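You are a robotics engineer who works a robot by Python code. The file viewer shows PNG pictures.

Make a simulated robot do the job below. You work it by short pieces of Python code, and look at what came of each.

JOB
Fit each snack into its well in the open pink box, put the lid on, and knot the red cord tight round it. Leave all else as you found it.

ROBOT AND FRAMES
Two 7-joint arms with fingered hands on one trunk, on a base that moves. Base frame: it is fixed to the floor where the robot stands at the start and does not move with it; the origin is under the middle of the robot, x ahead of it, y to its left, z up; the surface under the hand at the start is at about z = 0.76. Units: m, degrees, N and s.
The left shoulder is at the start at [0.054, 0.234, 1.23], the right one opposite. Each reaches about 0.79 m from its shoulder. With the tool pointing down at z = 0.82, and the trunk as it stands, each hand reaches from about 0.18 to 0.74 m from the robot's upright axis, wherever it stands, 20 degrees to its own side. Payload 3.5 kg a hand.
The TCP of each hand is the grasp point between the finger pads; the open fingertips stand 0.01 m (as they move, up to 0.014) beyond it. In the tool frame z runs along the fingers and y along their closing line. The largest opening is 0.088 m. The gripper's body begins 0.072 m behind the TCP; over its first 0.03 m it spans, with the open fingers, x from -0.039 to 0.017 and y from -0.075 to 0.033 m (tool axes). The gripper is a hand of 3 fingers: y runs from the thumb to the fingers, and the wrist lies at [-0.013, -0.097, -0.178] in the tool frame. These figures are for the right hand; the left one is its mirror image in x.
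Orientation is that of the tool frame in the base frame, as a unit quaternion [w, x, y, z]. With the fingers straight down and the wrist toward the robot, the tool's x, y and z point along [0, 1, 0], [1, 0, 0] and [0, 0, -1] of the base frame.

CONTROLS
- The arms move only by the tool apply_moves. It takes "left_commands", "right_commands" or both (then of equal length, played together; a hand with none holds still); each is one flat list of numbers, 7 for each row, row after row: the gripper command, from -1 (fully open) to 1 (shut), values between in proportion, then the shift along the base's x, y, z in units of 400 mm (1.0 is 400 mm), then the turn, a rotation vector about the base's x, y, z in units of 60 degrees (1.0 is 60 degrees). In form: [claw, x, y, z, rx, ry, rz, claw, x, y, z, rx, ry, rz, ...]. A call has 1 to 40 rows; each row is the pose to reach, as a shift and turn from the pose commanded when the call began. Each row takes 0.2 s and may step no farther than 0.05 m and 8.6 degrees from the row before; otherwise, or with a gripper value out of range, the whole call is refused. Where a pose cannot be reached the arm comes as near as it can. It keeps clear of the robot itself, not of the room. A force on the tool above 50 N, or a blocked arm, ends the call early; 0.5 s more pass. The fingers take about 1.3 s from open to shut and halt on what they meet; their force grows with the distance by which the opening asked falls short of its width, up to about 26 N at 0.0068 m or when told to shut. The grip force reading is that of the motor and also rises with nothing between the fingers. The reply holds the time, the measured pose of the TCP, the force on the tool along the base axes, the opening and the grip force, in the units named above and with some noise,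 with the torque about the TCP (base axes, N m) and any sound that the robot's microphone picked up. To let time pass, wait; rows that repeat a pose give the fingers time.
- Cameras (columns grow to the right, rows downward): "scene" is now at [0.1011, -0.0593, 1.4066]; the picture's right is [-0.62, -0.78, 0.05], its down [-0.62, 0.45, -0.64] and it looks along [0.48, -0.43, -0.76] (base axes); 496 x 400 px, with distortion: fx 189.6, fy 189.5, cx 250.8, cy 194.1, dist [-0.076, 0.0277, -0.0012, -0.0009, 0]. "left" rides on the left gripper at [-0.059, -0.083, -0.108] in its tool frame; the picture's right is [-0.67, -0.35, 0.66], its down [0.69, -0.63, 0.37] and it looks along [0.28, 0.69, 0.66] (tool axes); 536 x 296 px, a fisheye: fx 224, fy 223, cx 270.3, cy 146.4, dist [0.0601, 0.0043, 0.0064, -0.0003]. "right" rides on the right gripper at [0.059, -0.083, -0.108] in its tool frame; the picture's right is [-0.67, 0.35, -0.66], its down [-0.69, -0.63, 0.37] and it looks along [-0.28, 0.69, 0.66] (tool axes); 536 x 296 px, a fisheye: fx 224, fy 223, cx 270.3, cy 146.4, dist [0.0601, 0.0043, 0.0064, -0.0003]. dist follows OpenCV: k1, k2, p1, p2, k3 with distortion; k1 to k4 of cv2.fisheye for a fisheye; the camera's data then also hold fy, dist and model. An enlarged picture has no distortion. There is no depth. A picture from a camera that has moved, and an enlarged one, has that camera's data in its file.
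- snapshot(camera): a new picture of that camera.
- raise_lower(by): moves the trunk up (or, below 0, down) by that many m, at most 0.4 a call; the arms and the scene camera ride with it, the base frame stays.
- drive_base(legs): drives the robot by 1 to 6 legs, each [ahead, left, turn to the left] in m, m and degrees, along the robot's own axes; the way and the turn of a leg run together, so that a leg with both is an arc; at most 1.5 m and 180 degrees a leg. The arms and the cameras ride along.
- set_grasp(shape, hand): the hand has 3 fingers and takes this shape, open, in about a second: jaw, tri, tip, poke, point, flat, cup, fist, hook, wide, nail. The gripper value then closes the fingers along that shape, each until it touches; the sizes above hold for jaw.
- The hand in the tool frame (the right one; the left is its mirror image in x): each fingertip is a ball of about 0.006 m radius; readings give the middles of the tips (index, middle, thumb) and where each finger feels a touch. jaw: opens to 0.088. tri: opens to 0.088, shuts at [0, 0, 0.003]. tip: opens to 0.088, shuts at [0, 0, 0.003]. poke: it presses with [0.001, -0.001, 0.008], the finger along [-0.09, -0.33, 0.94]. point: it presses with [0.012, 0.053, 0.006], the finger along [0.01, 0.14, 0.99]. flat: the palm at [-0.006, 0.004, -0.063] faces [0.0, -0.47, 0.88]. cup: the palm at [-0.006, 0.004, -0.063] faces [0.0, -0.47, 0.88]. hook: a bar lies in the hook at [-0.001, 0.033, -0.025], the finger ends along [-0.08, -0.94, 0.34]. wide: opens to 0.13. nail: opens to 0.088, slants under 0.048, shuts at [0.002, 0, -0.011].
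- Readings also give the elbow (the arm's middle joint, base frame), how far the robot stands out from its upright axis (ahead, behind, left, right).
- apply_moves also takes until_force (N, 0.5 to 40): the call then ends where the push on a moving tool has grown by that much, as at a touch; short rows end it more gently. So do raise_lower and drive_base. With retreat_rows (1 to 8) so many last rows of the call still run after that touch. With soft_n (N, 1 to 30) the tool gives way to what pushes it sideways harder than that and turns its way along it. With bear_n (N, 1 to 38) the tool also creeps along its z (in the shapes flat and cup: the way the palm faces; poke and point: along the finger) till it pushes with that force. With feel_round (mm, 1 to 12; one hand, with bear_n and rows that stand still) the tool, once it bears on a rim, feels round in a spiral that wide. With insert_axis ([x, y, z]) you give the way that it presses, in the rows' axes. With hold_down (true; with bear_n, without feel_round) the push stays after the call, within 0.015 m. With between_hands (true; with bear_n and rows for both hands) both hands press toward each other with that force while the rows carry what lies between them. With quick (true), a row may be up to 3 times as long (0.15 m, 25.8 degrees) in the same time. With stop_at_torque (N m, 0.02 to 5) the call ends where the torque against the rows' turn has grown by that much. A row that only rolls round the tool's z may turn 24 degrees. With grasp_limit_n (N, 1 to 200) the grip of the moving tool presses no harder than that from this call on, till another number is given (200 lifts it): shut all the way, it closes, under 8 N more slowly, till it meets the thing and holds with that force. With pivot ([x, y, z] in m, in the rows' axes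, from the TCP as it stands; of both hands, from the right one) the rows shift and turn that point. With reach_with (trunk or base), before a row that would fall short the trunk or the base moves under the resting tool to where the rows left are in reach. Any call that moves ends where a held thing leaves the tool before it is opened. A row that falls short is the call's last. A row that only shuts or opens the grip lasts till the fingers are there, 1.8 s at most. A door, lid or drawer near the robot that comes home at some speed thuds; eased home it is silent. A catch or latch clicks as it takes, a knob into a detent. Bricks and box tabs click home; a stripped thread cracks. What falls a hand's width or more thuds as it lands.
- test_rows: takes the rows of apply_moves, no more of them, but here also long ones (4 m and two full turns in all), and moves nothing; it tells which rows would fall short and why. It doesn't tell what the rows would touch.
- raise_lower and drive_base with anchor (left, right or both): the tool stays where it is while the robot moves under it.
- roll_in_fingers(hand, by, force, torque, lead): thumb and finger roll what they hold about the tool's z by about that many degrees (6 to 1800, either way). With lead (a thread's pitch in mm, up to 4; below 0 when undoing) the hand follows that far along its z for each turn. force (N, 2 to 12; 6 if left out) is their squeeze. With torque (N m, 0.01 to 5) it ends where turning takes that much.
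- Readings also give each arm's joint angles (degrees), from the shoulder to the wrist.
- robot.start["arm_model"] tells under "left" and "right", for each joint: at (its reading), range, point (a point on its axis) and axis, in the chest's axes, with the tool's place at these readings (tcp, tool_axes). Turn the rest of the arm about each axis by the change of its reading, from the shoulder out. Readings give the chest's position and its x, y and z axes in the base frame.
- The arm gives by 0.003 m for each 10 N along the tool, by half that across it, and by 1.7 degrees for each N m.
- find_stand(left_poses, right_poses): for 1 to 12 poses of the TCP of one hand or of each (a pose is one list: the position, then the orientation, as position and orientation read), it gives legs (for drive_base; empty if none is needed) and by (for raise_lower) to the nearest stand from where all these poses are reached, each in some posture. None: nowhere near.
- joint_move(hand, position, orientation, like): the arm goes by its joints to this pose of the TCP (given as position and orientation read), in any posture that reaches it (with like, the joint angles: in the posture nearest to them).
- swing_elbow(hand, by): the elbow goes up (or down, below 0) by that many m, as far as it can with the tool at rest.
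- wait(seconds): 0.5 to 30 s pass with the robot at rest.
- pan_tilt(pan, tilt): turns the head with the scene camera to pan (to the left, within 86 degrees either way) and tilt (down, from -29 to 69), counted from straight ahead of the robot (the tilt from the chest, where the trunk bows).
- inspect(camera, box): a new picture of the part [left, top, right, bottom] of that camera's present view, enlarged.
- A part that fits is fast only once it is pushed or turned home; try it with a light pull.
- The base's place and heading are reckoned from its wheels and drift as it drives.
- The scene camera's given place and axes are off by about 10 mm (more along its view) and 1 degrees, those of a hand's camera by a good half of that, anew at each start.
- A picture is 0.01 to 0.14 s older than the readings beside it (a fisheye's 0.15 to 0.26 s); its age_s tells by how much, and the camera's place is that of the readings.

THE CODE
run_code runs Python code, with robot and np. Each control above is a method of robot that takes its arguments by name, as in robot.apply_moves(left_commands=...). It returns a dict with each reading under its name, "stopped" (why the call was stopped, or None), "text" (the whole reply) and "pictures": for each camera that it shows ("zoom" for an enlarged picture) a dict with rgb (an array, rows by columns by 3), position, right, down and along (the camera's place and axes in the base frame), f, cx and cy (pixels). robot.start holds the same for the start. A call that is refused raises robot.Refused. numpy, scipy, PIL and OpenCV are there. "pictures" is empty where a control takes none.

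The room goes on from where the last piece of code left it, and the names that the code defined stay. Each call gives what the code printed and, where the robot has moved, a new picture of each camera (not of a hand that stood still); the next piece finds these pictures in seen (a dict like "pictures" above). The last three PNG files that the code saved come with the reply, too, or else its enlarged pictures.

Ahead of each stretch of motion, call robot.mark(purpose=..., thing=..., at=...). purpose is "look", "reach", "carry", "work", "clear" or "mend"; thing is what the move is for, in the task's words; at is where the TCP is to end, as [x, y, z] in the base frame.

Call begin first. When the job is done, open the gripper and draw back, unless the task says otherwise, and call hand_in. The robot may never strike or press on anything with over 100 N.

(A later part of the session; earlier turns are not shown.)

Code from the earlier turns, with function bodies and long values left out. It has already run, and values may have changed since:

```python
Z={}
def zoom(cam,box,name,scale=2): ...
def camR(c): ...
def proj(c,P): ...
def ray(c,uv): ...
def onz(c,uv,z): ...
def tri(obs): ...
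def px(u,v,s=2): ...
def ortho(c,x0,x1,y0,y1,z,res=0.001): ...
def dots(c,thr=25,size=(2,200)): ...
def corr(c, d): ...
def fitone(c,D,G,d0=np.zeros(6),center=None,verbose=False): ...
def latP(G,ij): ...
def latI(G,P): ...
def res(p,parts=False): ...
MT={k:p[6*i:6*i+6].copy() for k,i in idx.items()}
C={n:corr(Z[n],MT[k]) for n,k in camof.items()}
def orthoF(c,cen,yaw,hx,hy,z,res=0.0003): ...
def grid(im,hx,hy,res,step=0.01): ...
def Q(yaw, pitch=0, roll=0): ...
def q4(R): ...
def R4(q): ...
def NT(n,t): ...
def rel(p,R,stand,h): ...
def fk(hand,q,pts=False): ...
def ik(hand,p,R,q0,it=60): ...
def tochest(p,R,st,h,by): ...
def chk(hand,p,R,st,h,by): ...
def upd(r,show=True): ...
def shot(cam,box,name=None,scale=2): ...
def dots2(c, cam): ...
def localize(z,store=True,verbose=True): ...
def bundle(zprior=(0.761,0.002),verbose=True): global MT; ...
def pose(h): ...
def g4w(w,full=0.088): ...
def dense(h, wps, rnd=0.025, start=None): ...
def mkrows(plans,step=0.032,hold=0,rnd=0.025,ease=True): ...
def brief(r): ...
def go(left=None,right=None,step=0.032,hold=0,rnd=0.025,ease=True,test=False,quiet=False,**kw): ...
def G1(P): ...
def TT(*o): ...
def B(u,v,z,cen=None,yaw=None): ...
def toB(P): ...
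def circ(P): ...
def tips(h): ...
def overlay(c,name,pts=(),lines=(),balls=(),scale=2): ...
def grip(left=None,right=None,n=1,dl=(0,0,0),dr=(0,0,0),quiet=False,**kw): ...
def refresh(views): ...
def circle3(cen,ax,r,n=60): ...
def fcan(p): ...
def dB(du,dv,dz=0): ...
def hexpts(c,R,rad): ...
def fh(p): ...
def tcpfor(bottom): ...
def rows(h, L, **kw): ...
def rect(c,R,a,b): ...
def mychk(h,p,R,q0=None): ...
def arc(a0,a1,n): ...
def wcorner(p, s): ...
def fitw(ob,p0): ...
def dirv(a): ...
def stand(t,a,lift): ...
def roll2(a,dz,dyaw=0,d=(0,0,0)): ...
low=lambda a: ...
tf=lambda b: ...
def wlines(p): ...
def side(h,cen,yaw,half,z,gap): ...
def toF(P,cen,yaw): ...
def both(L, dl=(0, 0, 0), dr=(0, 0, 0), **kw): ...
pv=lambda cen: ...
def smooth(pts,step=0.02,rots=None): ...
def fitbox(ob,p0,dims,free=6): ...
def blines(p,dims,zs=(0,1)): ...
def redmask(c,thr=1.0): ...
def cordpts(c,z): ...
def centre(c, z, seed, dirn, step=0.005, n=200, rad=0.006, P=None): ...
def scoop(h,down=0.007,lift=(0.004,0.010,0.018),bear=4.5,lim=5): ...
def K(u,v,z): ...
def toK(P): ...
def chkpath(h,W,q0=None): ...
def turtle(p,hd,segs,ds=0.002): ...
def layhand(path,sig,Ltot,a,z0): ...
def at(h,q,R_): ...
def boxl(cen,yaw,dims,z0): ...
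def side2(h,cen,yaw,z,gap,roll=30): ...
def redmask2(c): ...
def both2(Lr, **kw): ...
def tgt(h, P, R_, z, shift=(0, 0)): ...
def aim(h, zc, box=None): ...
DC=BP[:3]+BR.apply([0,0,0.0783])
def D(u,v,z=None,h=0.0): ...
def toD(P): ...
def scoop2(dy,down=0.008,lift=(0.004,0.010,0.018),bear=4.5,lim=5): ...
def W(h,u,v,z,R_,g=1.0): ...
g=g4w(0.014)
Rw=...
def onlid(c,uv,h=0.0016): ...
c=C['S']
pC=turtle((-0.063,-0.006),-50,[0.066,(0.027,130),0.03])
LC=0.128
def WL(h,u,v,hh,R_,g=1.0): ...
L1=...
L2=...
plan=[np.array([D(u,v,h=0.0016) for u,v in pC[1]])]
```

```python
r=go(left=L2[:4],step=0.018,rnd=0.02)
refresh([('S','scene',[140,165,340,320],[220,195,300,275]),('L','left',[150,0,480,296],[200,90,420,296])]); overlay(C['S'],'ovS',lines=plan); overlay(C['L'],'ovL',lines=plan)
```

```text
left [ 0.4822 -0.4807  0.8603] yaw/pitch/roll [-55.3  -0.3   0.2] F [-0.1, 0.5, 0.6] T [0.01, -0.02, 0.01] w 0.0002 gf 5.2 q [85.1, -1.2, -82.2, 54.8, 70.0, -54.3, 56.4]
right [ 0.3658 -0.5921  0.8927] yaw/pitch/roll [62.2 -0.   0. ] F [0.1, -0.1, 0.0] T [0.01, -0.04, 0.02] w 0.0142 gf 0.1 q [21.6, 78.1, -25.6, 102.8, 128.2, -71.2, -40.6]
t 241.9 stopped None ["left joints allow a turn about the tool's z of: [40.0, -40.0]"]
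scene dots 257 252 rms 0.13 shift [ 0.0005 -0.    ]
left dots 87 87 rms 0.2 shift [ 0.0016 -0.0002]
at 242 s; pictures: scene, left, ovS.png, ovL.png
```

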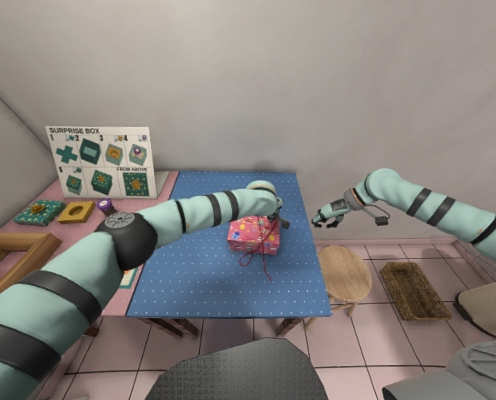

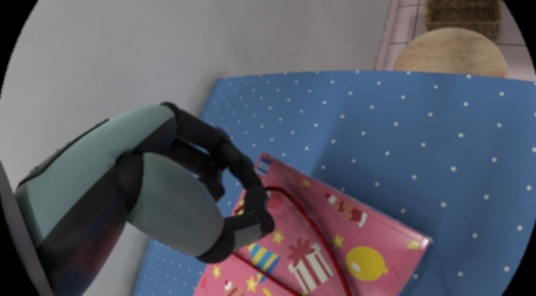

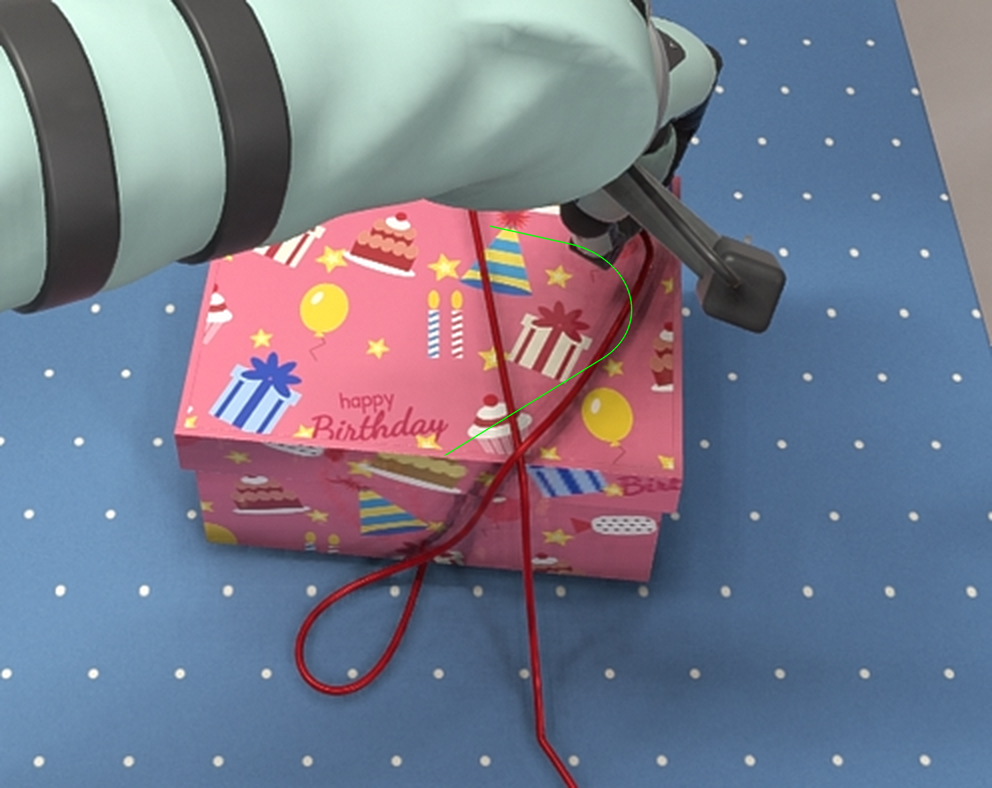

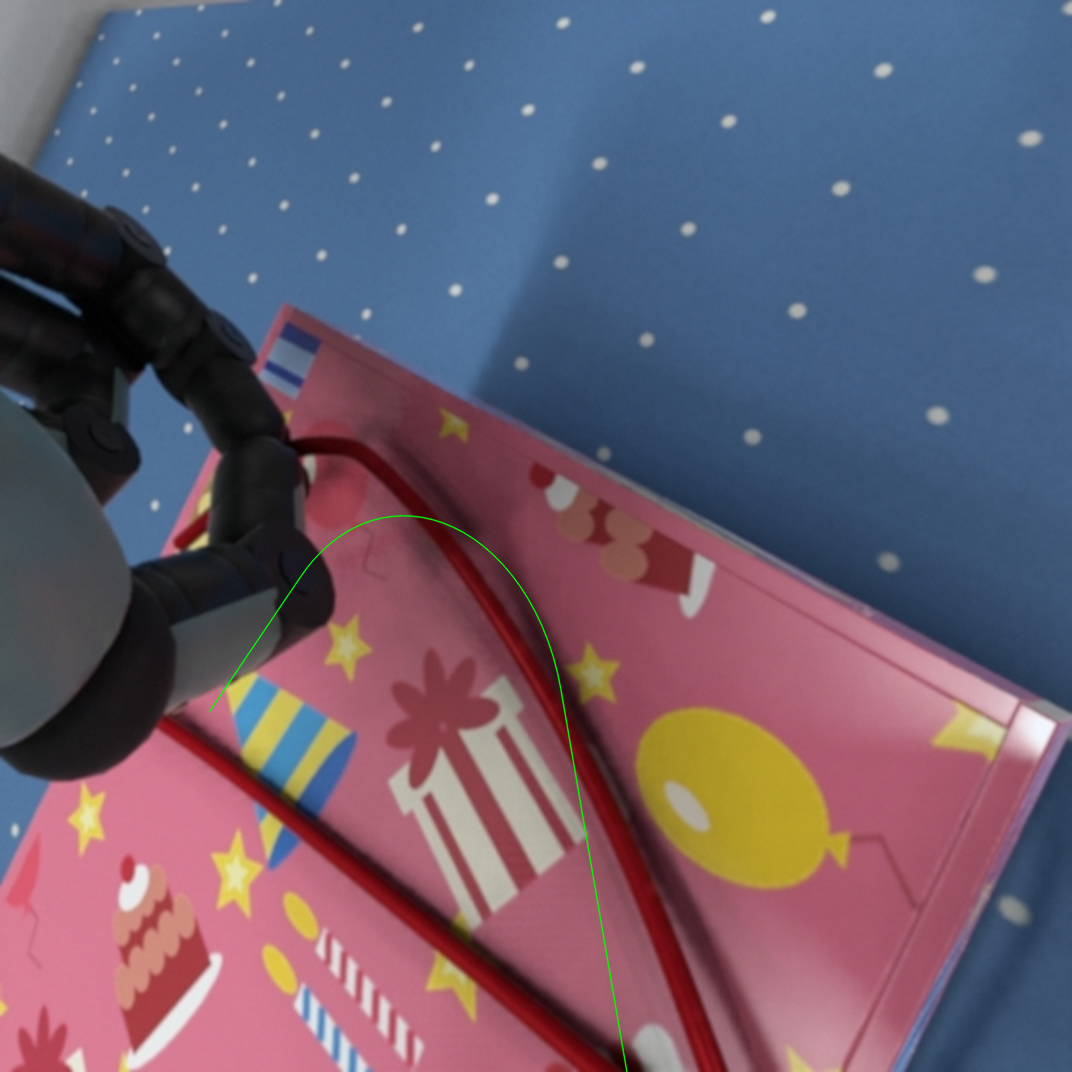

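```python
c=C['L']
for hh in (0.002,0.008,0.014): print(hh,np.round(onlid(c,[px(178,543)],hh),4))
print('grip',np.round(toD(tips('left')[[0,2]]),4))
print('B',np.round(onlid(c,[px(170,722),px(300,820),px(450,945),px(590,1060)]),4))
r=go(left=[WL('left',0.024,-0.052,0.014,Q(-47)),WL('left',0.023,-0.044,0.008,Q(-43))],step=0.008)
refresh([('S','scene',[140,165,340,320],[220,195,300,275]),('L','left',[150,0,480,296],[200,120,376,296])]); overlay(C['S'],'ovS',lines=plan); overlay(C['L'],'ovL',lines=plan)
```

```text
0.002 [[ 0.058  -0.0318  0.8472]]
0.008 [[ 0.0513 -0.0347  0.8533]]
0.014 [[ 0.0447 -0.0377  0.8594]]
grip [[ 0.0274 -0.0641  0.8707]
 [ 0.0184 -0.0584  0.8719]]
B [[ 0.0392 -0.0067  0.8459]
 [ 0.0058 -0.0153  0.8462]
 [-0.0222 -0.0212  0.8464]
 [-0.0413 -0.0254  0.8466]]
left [ 0.4877 -0.4658  0.8484] yaw/pitch/roll [-43.    0.1  -0. ] F [-0.3, -0.8, 0.2] T [0.04, 0.01, 0.0] w 0.0002 gf 5.2 q [83.4, -0.4, -83.6, 57.9, 62.6, -60.9, 76.0]
right [ 0.3658 -0.5921  0.8927] yaw/pitch/roll [62.2 -0.   0. ] F [0.4, 0.4, 0.4] T [0.03, -0.03, -0.02] w 0.0142 gf 0.2 q [21.6, 78.1, -25.6, 102.8, 128.2, -71.2, -40.6]
t 244.1 stopped None ["left joints allow a turn about the tool's z of: [60.0, -30.0]"]
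scene dots 278 275 rms 0.12 shift [ 0.0006 -0.0001]
left dots 91 91 rms 0.21 shift [-0.0002 -0.002 ]
at 244 s; pictures: scene, left, ovS.png, ovL.png
```

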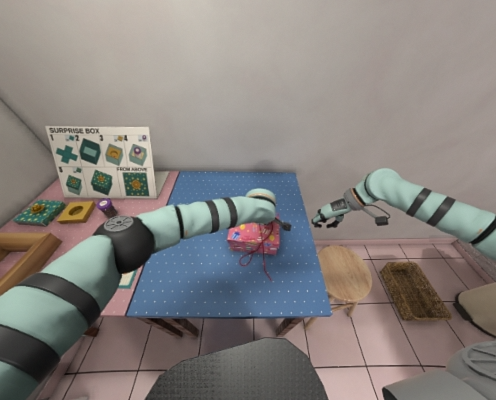

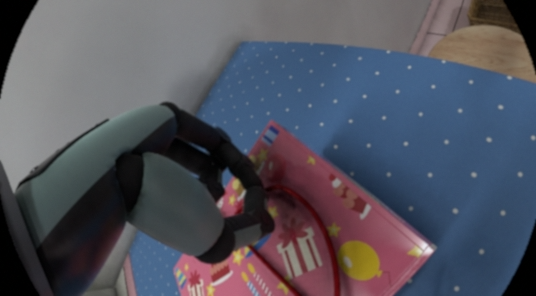

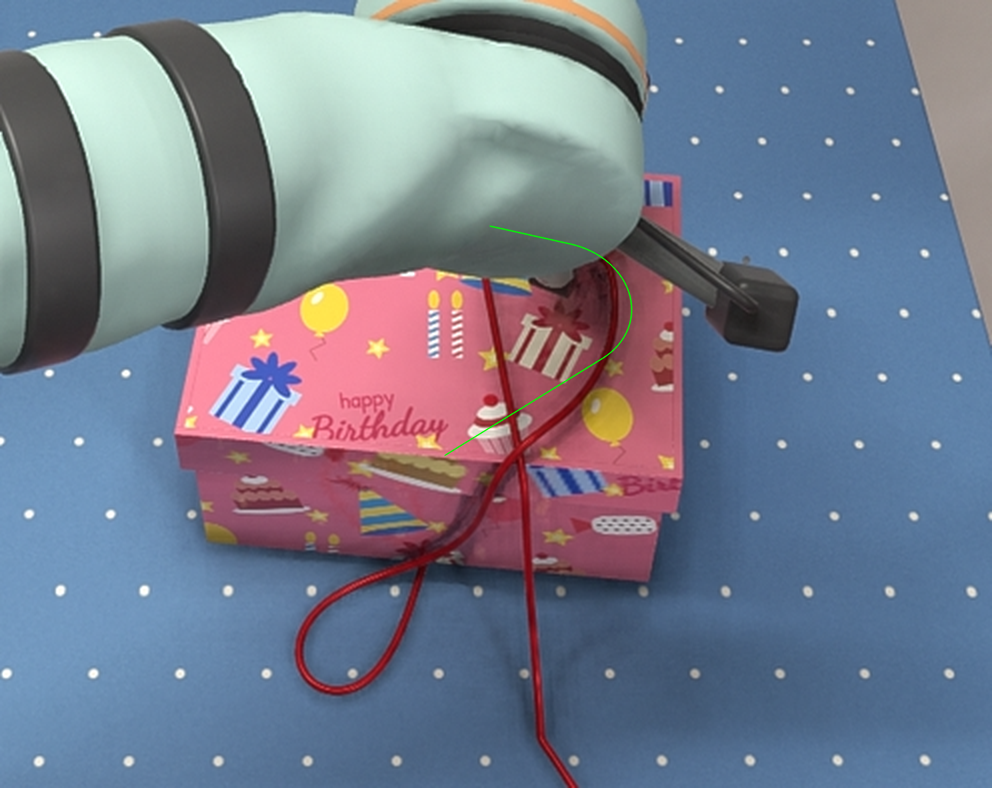

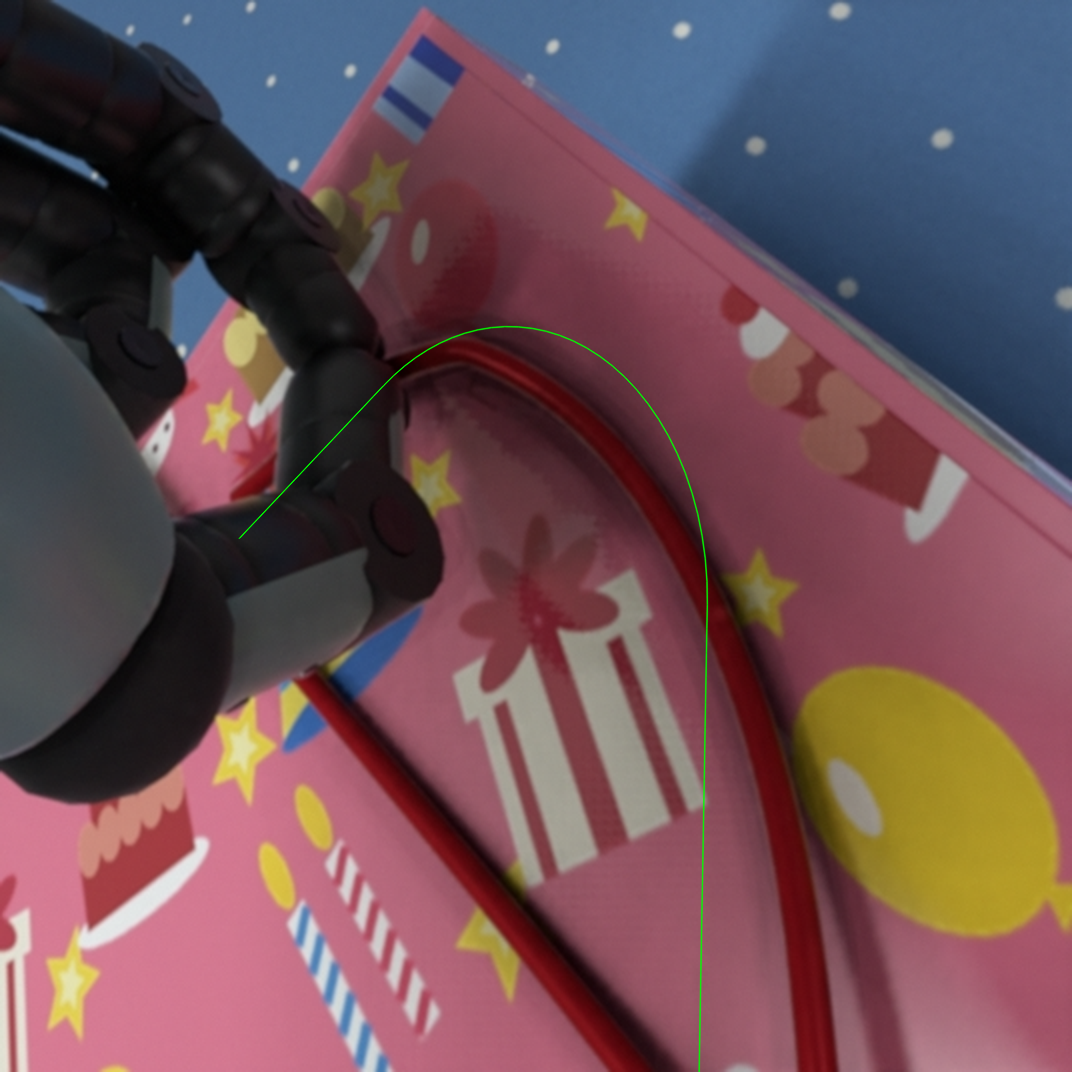

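```python
robot.mark(purpose='clear',thing='red cord',at=[float(x) for x in D(-0.12,0.08,0.90)])
g2=g4w(0.018); g=g4w(0.014)
r=grip(left=g2,n=1,quiet=True,grasp_limit_n=8)
Lw=[WL('left',0.022,-0.044,0.04,Q(-44),g2),WL('left',-0.03,0.02,0.075,Q(-65),g),W('left',-0.13,0.075,0.88,Q(-100),g)]
r=go(left=Lw,step=0.03,rnd=0.025)
refresh([('S','scene',[140,165,340,320],[228,203,288,263]),('R','right',[30,0,330,296],[270,40,360,130])]); overlay(C['S'],'ovS',lines=plan); overlay(C['R'],'ovR')
```

```text
left [ 0.4214 -0.284   0.8716] yaw/pitch/roll [-100.1   -0.     0. ] F [-0.4, 0.5, -0.4] T [0.01, -0.01, -0.01] w 0.013 gf 0.1 q [76.3, 38.9, -83.0, 102.9, 93.9, -46.5, 1.1]
right [ 0.3659 -0.592   0.8927] yaw/pitch/roll [62.2 -0.   0. ] F [-0.4, -0.3, 0.3] T [-0.01, 0.0, -0.01] w 0.0142 gf 0.1 q [21.5, 78.1, -25.5, 102.7, 128.3, -71.3, -40.8]
t 248.2 stopped None ["left joints allow a turn about the tool's z of: [240.0, -110.0]"]
scene dots 312 310 rms 0.12 shift [ 0.0006 -0.0001]
right dots 69 69 rms 0.12 shift [-0.001  -0.0007]
at 248 s; pictures: scene, left, ovS.png, ovR.png
```

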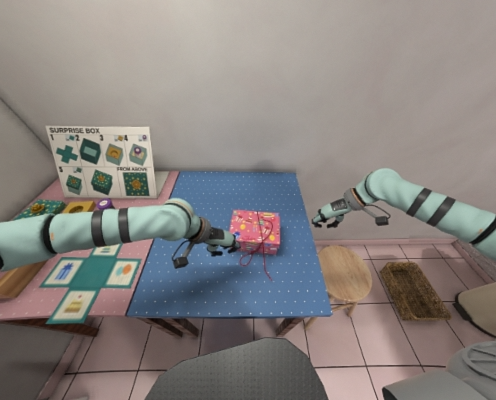

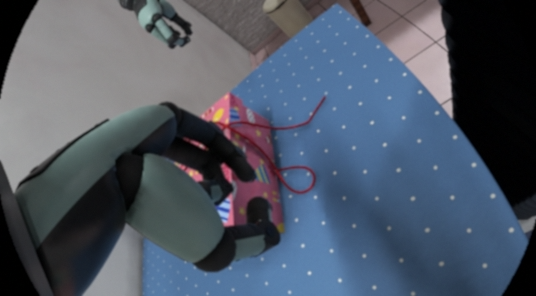

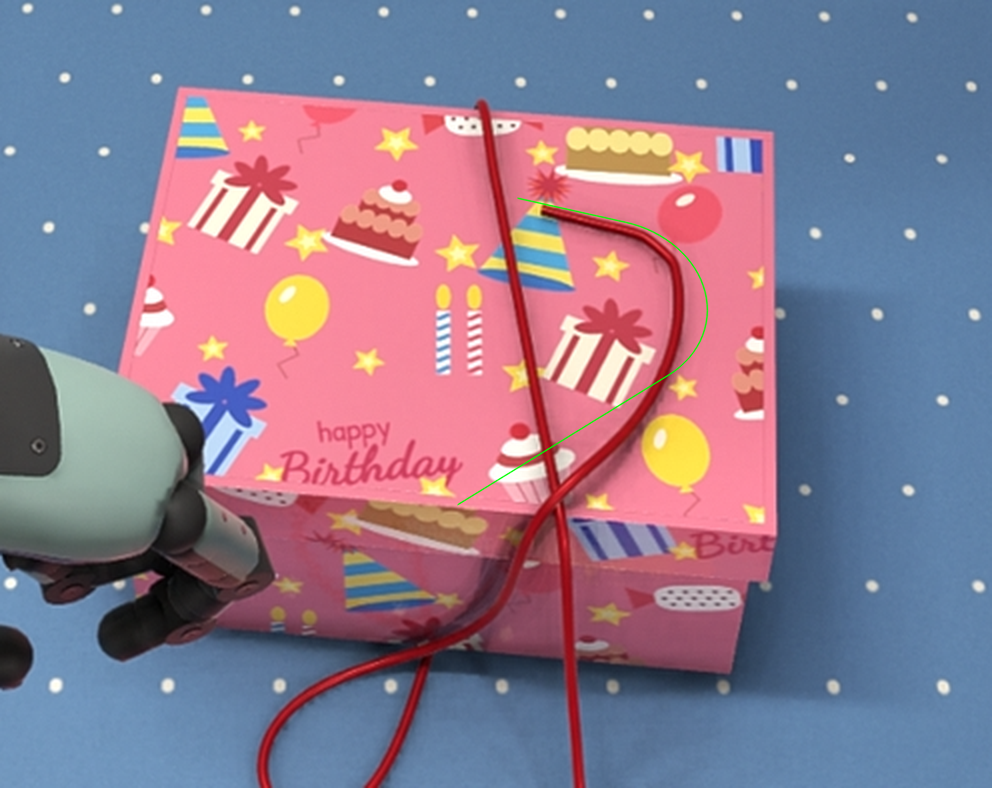

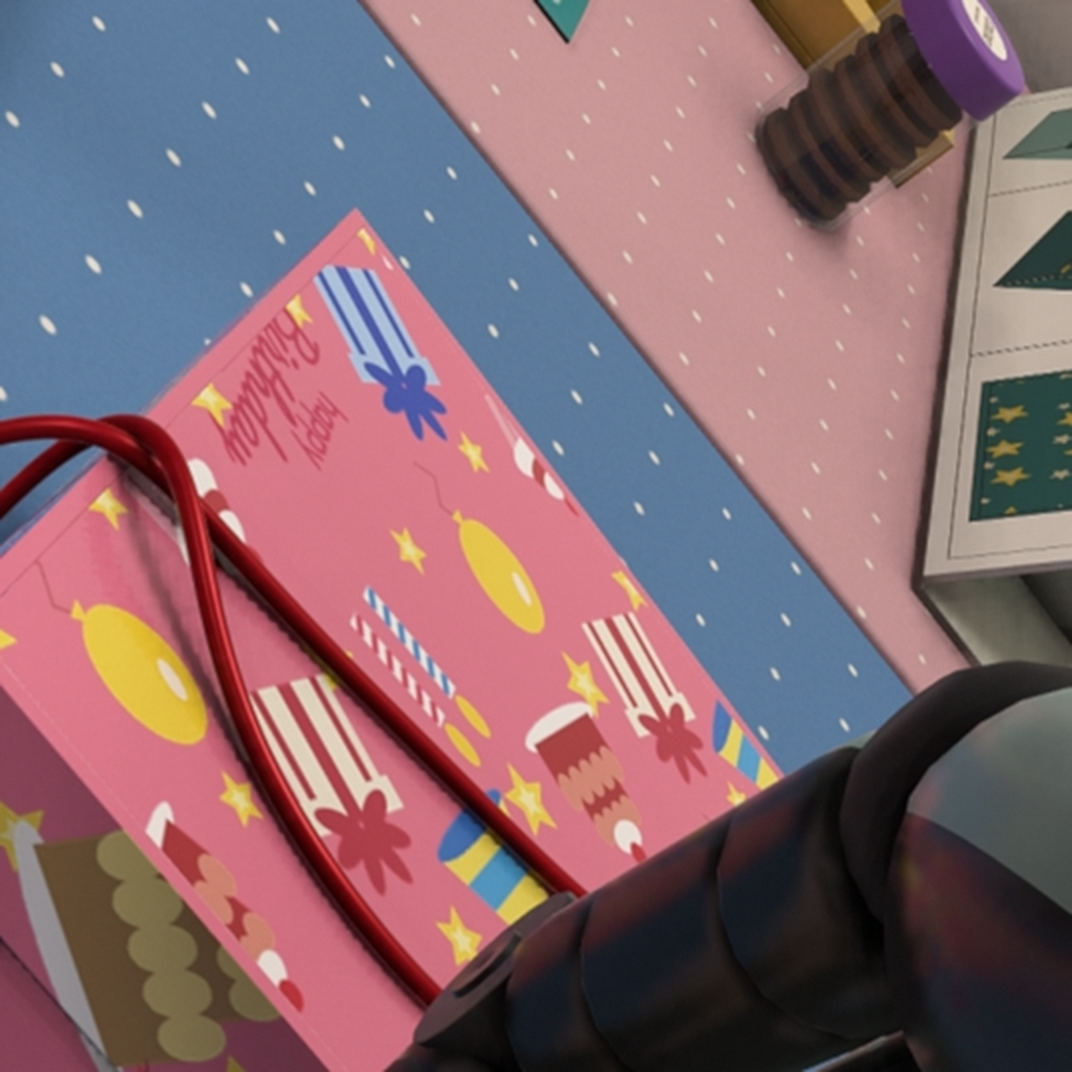

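```python
c=C['S']
print('A',np.round(onlid(c,[px(543,210),px(590,221),px(640,235),px(672,260),px(678,310),px(660,385),px(620,440)]),4))
print('B',np.round(onlid(c,[px(500,205),px(515,290),px(530,360)]),4))
PB=D(0.0,-0.0163); g=g4w(0.014)
Rw=[(np.r_[D(-0.005,-0.10)[:2],0.892],Q(68),g),(tgt('right',PB,Q(72),0.872,(-0.002,-0.002)),Q(72),g),(tgt('right',PB,Q(72),0.848,(-0.002,-0.002)),Q(72),g)]
robot.mark(purpose='reach',thing='red cord',at=[float(x) for x in Rw[-1][0]])
r=go(right=Rw,step=0.028,rnd=0.025,hold=1)
def aim2(h,box=None,lines=()):
    wide=[150,0,480,296] if h=='left' else [30,0,330,296]; box=box or ([205,135,335,265] if h=='left' else [201,135,331,265])
    nm=h[0].upper(); refresh([(nm,h,wide,box)]); c=C[nm]; z=corr(Z[nm],MT[h])
    dR=camR(c)@camR(z).T; T=c['position']+(tips(h)[[0,2]]-z['position'])@dR.T; m=toD(T.mean(0))[0]
    print('tips in D',np.round(toD(T),4)); R_=pose(h)[1]; m3=D(m[0],m[1],h=0.0016)
    overlay(c,'ov'+nm,balls=T,lines=[np.array([m3-R_.apply([0.02,0,0]),m3+R_.apply([0.02,0,0])]),np.array([m3-R_.apply([0,0.007,0]),m3+R_.apply([0,0.007,0])])]+list(lines))
aim2('right')
refresh([('S','scene',[140,165,340,320],[228,203,288,263])]); overlay(C['S'],'ovS')
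```

```text
A [[ 0.0285 -0.0216  0.8465]
 [ 0.026  -0.0344  0.8469]
 [ 0.0227 -0.048   0.8473]
 [ 0.0154 -0.0568  0.8476]
 [-0.0005 -0.0587  0.8477]
 [-0.0239 -0.0546  0.8476]
 [-0.041  -0.045   0.8472]]
B [[ 0.029  -0.0099  0.8461]
 [ 0.0016 -0.0158  0.8463]
 [-0.0196 -0.0211  0.8464]]
left [ 0.4216 -0.2837  0.8717] yaw/pitch/roll [-100.1   -0.1   -0.1] F [0.4, 0.5, 0.2] T [-0.01, 0.01, 0.0] w 0.013 gf 0.1 q [76.3, 38.9, -83.1, 103.0, 93.8, -46.6, 1.3]
right [ 0.4855 -0.4267  0.8479] yaw/pitch/roll [71.8 -0.2 -0. ] F [-0.6, 0.3, -0.5] T [-0.01, 0.04, 0.0] w 0.0142 gf 0.0 q [47.7, 47.0, -44.5, 87.1, 110.4, -76.1, -29.1]
t 250.7 stopped None ["right joints allow a turn about the tool's z of: [170.0, -210.0]"]
right dots 121 120 rms 0.18 shift [ 0.0001 -0.0009]
tips in D [[-0.0031 -0.0007  0.859 ]
 [ 0.0023 -0.0269  0.8606]]
scene dots 275 270 rms 0.12 shift [ 0.0005 -0.    ]
at 251 s; pictures: scene, right, ovR.png, ovS.png
```

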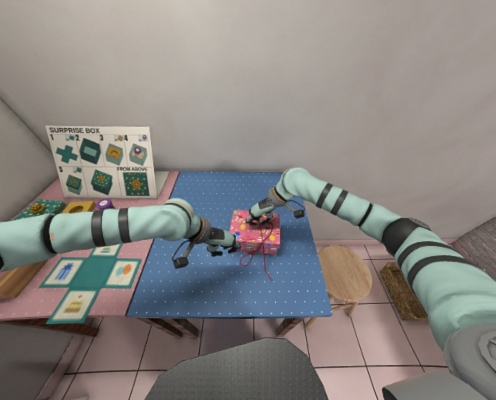

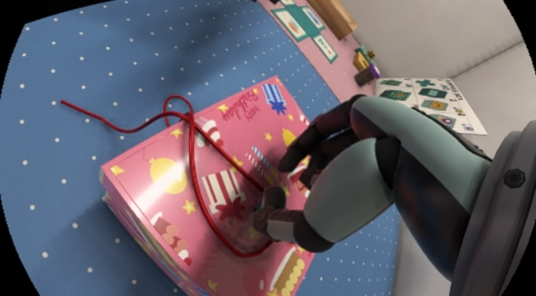

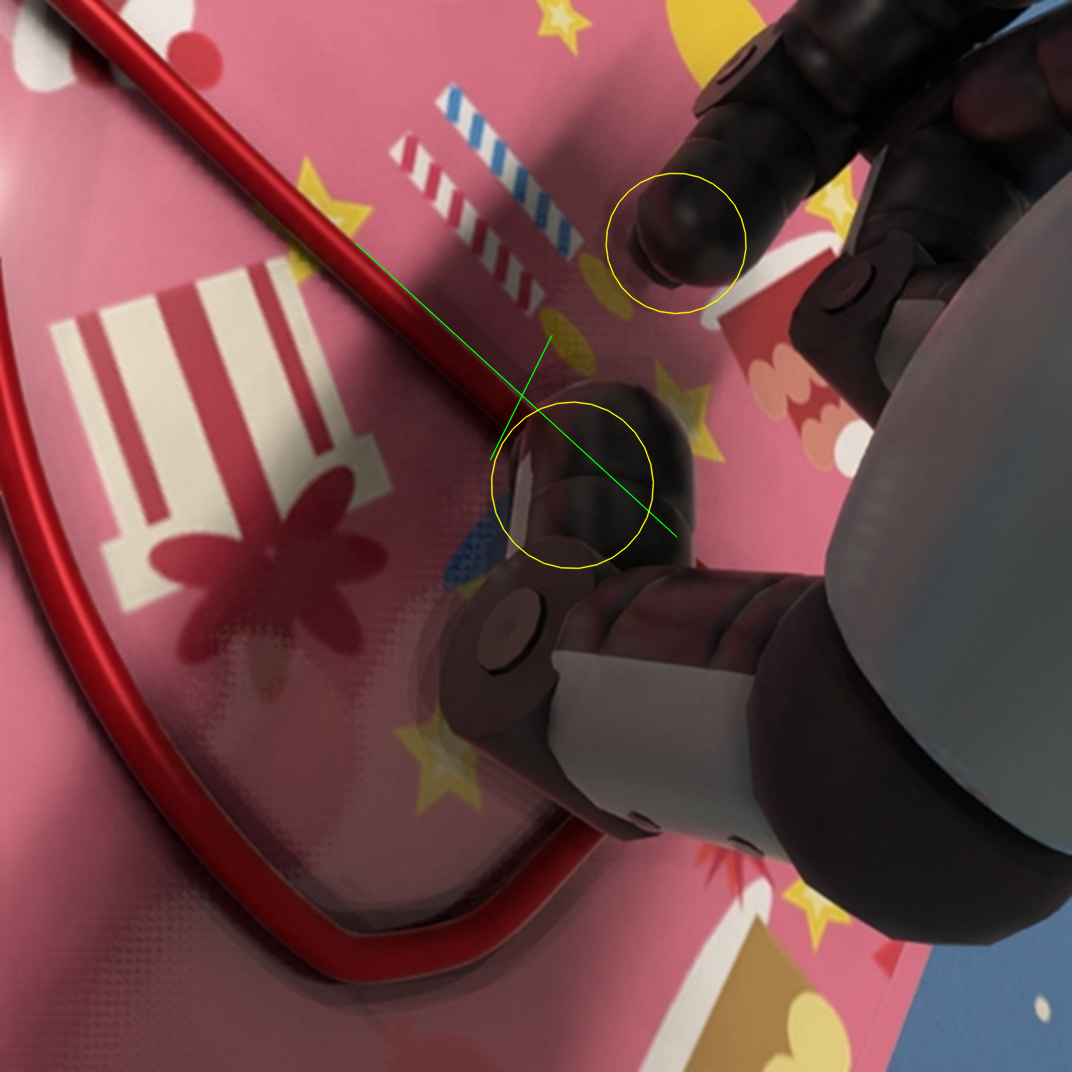

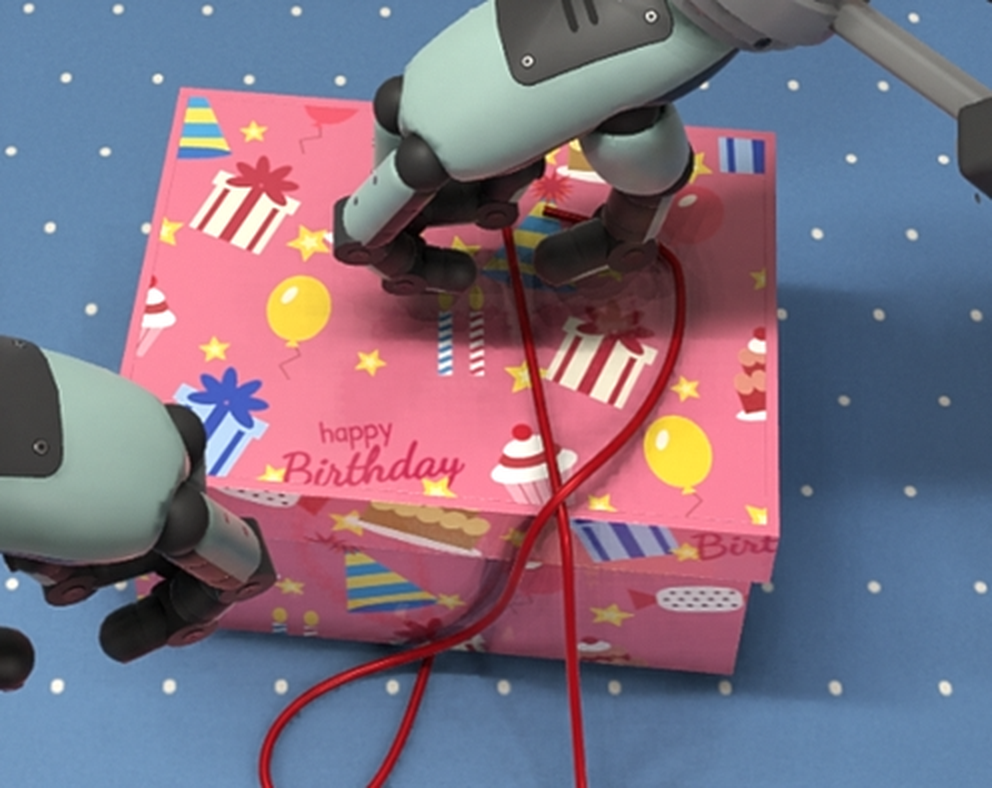

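```python
scoop2({'right':-0.002},down=0.010,lift=(0.004,0.011,0.019,0.024))
refresh([('S','scene',[140,165,340,320],[228,203,288,263])]); overlay(C['S'],'ovS')
z=shot('right',[150,80,350,280],'zR')
```

```text
left [ 0.4213 -0.2837  0.8716] yaw/pitch/roll [-100.1   -0.1   -0.1] F [0.8, 0.4, -1.1] T [0.03, 0.0, -0.02] w 0.013 gf 0.1 q [76.3, 38.8, -83.1, 102.9, 93.9, -46.6, 1.2]
right [ 0.4873 -0.4278  0.8368] yaw/pitch/roll [71.8 -0.2 -0. ] F [0.2, -0.3, 4.6] T [-0.02, 0.03, 0.02] w 0.0148 gf 0.2 q [46.9, 46.2, -44.5, 85.7, 109.8, -75.5, -30.9]
t 252.0 stopped None ['left_mean force: [-0.07, -0.02, -0.11]', 'right_mean force: [-0.44, -1.11, 6.36]', 'right_touch: [[0.0063, 0.0091, -0.0045], -, [0.001, -0.0124, -0.0051]]', "right joints allow a turn about the tool's z of: [170.0, -210.0]"]
{'right': [[0.0019, 0.0134, -0.0111], [-0.0082, -0.003, -0.0403], [0.0014, -0.0139, -0.0117]]}
left [ 0.4215 -0.2835  0.8717] yaw/pitch/roll [-100.1   -0.1   -0.1] F [0.2, 0.4, 0.2] T [0.05, -0.02, 0.02] w 0.013 gf 0.0 q [76.3, 38.9, -83.1, 102.9, 93.8, -46.6, 1.2]
right [ 0.4868 -0.4273  0.8368] yaw/pitch/roll [71.8 -0.1 -0.1] F [0.8, 1.4, 4.5] T [0.01, 0.02, -0.03] w 0.0002 gf 2.0 q [46.9, 46.2, -44.4, 85.8, 109.9, -75.4, -30.8]
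t 253.1 stopped None ['left_mean force: [-0.46, 0.06, 0.05]', 'right_mean force: [-0.17, 1.0, 4.74]', 'right_touch: [[0.0063, 0.0058, -0.0041], -, [-0.0008, -0.002, -0.0045]]', "right joints allow a turn about the tool's z of: [170.0, -210.0]"]
{'right': [[0.0046, 0.0038, -0.0097], [-0.0082, -0.003, -0.0403], [0.0017, -0.0059, -0.0105]]}
left [ 0.4217 -0.2838  0.8717] yaw/pitch/roll [-100.1   -0.1   -0.1] F [-0.1, -1.1, -0.2] T [-0.02, 0.04, 0.01] w 0.013 gf 0.0 q [76.3, 38.9, -83.1, 103.0, 93.8, -46.6, 1.3]
right [ 0.4868 -0.4279  0.8592] yaw/pitch/roll [71.8 -0.3 -0.1] F [0.8, 0.7, -0.3] T [-0.02, -0.03, -0.01] w 0.0002 gf 5.1 q [48.5, 48.2, -44.2, 88.4, 111.5, -76.9, -27.8]
t 254.3 stopped None ["right joints allow a turn about the tool's z of: [170.0, -210.0]"]
{'right': [[0.003, 0.0037, -0.0103], [-0.0073, -0.0031, -0.0468], [0.0022, -0.0067, -0.0102]]}
scene dots 273 270 rms 0.13 shift [ 0.0006 -0.0001]
at 255 s; pictures: scene, right, ovS.png, zR.png
```

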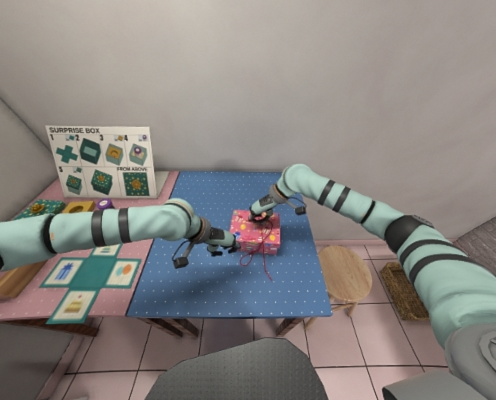

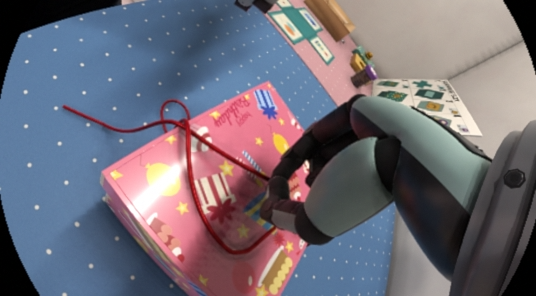

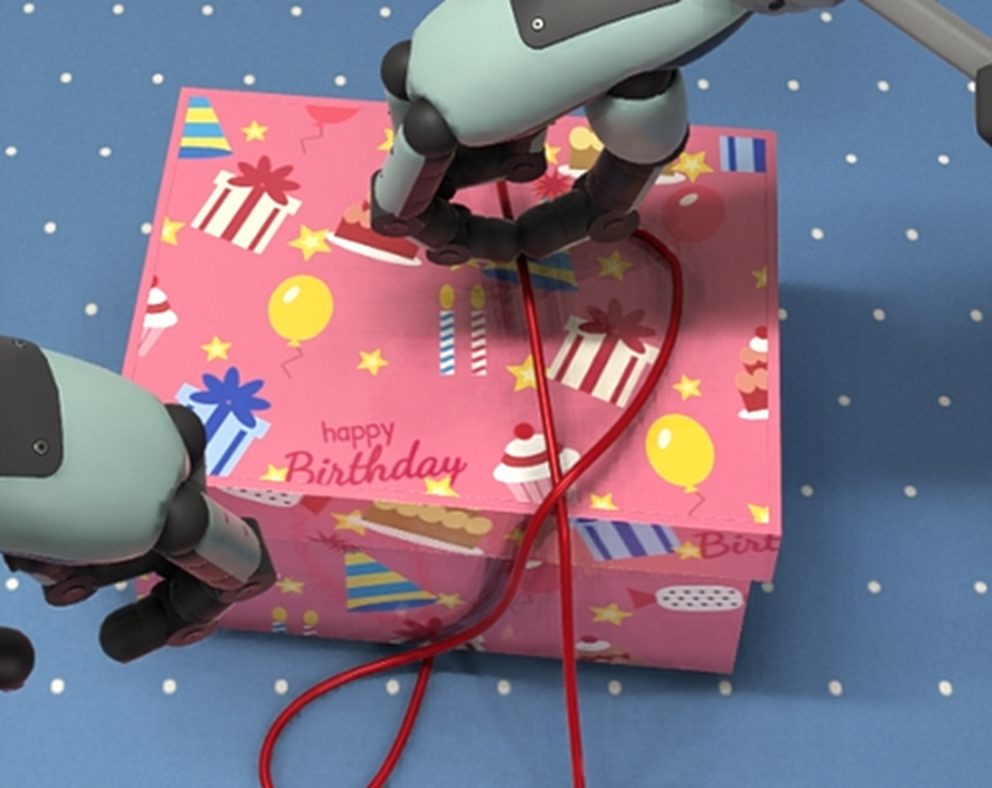

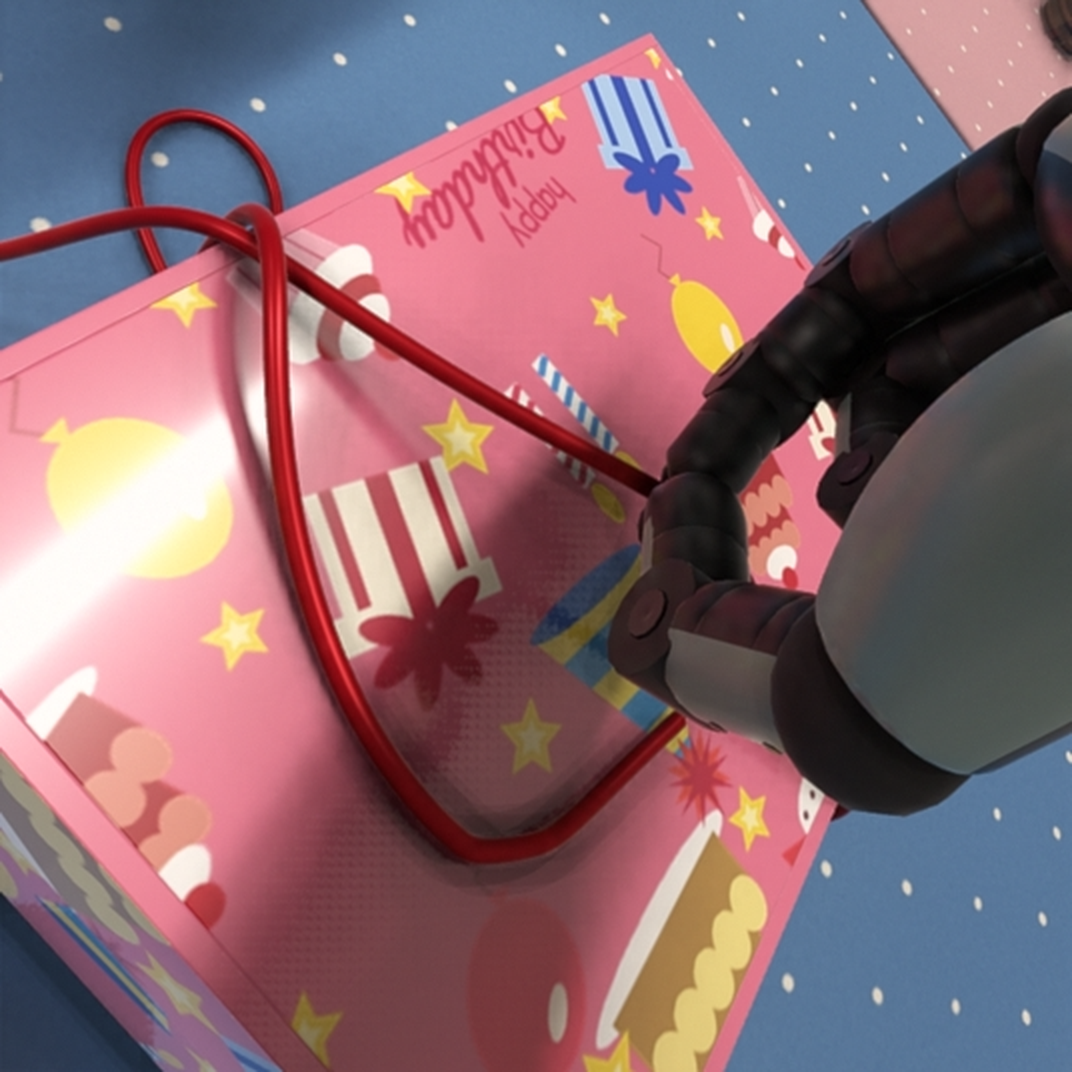

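```python
Rw=[WL('right',0.006,-0.045,0.026,Q(68)),WL('right',0.012,-0.074,0.022,Q(63)),WL('right',0.013,-0.076,0.010,Q(62))]
robot.mark(purpose='work',thing='red cord',at=[float(x) for x in Rw[-1][0]])
r=go(right=Rw,step=0.014,rnd=0.015)
refresh([('S','scene',[140,165,340,320],[228,203,298,273])]); overlay(C['S'],'ovS')
z=shot('right',[150,60,380,290],'zR'); z=shot('left',[190,70,340,220],'zL')
```

```text
left [ 0.4216 -0.2839  0.8716] yaw/pitch/roll [-100.1   -0.1   -0.1] F [-0.4, -0.2, 0.0] T [0.01, -0.01, 0.05] w 0.013 gf 0.0 q [76.3, 38.9, -83.1, 103.0, 93.8, -46.6, 1.3]
right [ 0.4639 -0.4877  0.8485] yaw/pitch/roll [62.3 -0.1 -0.2] F [0.5, 0.4, -1.5] T [0.02, -0.01, 0.01] w 0.0002 gf 5.3 q [40.5, 56.2, -39.9, 92.6, 109.8, -71.1, -27.2]
t 256.7 stopped None ["right joints allow a turn about the tool's z of: [170.0, -210.0]"]
scene dots 293 291 rms 0.13 shift [ 0.0006 -0.0001]
at 258 s; pictures: scene, right, ovS.png, zR.png, zL.png
```

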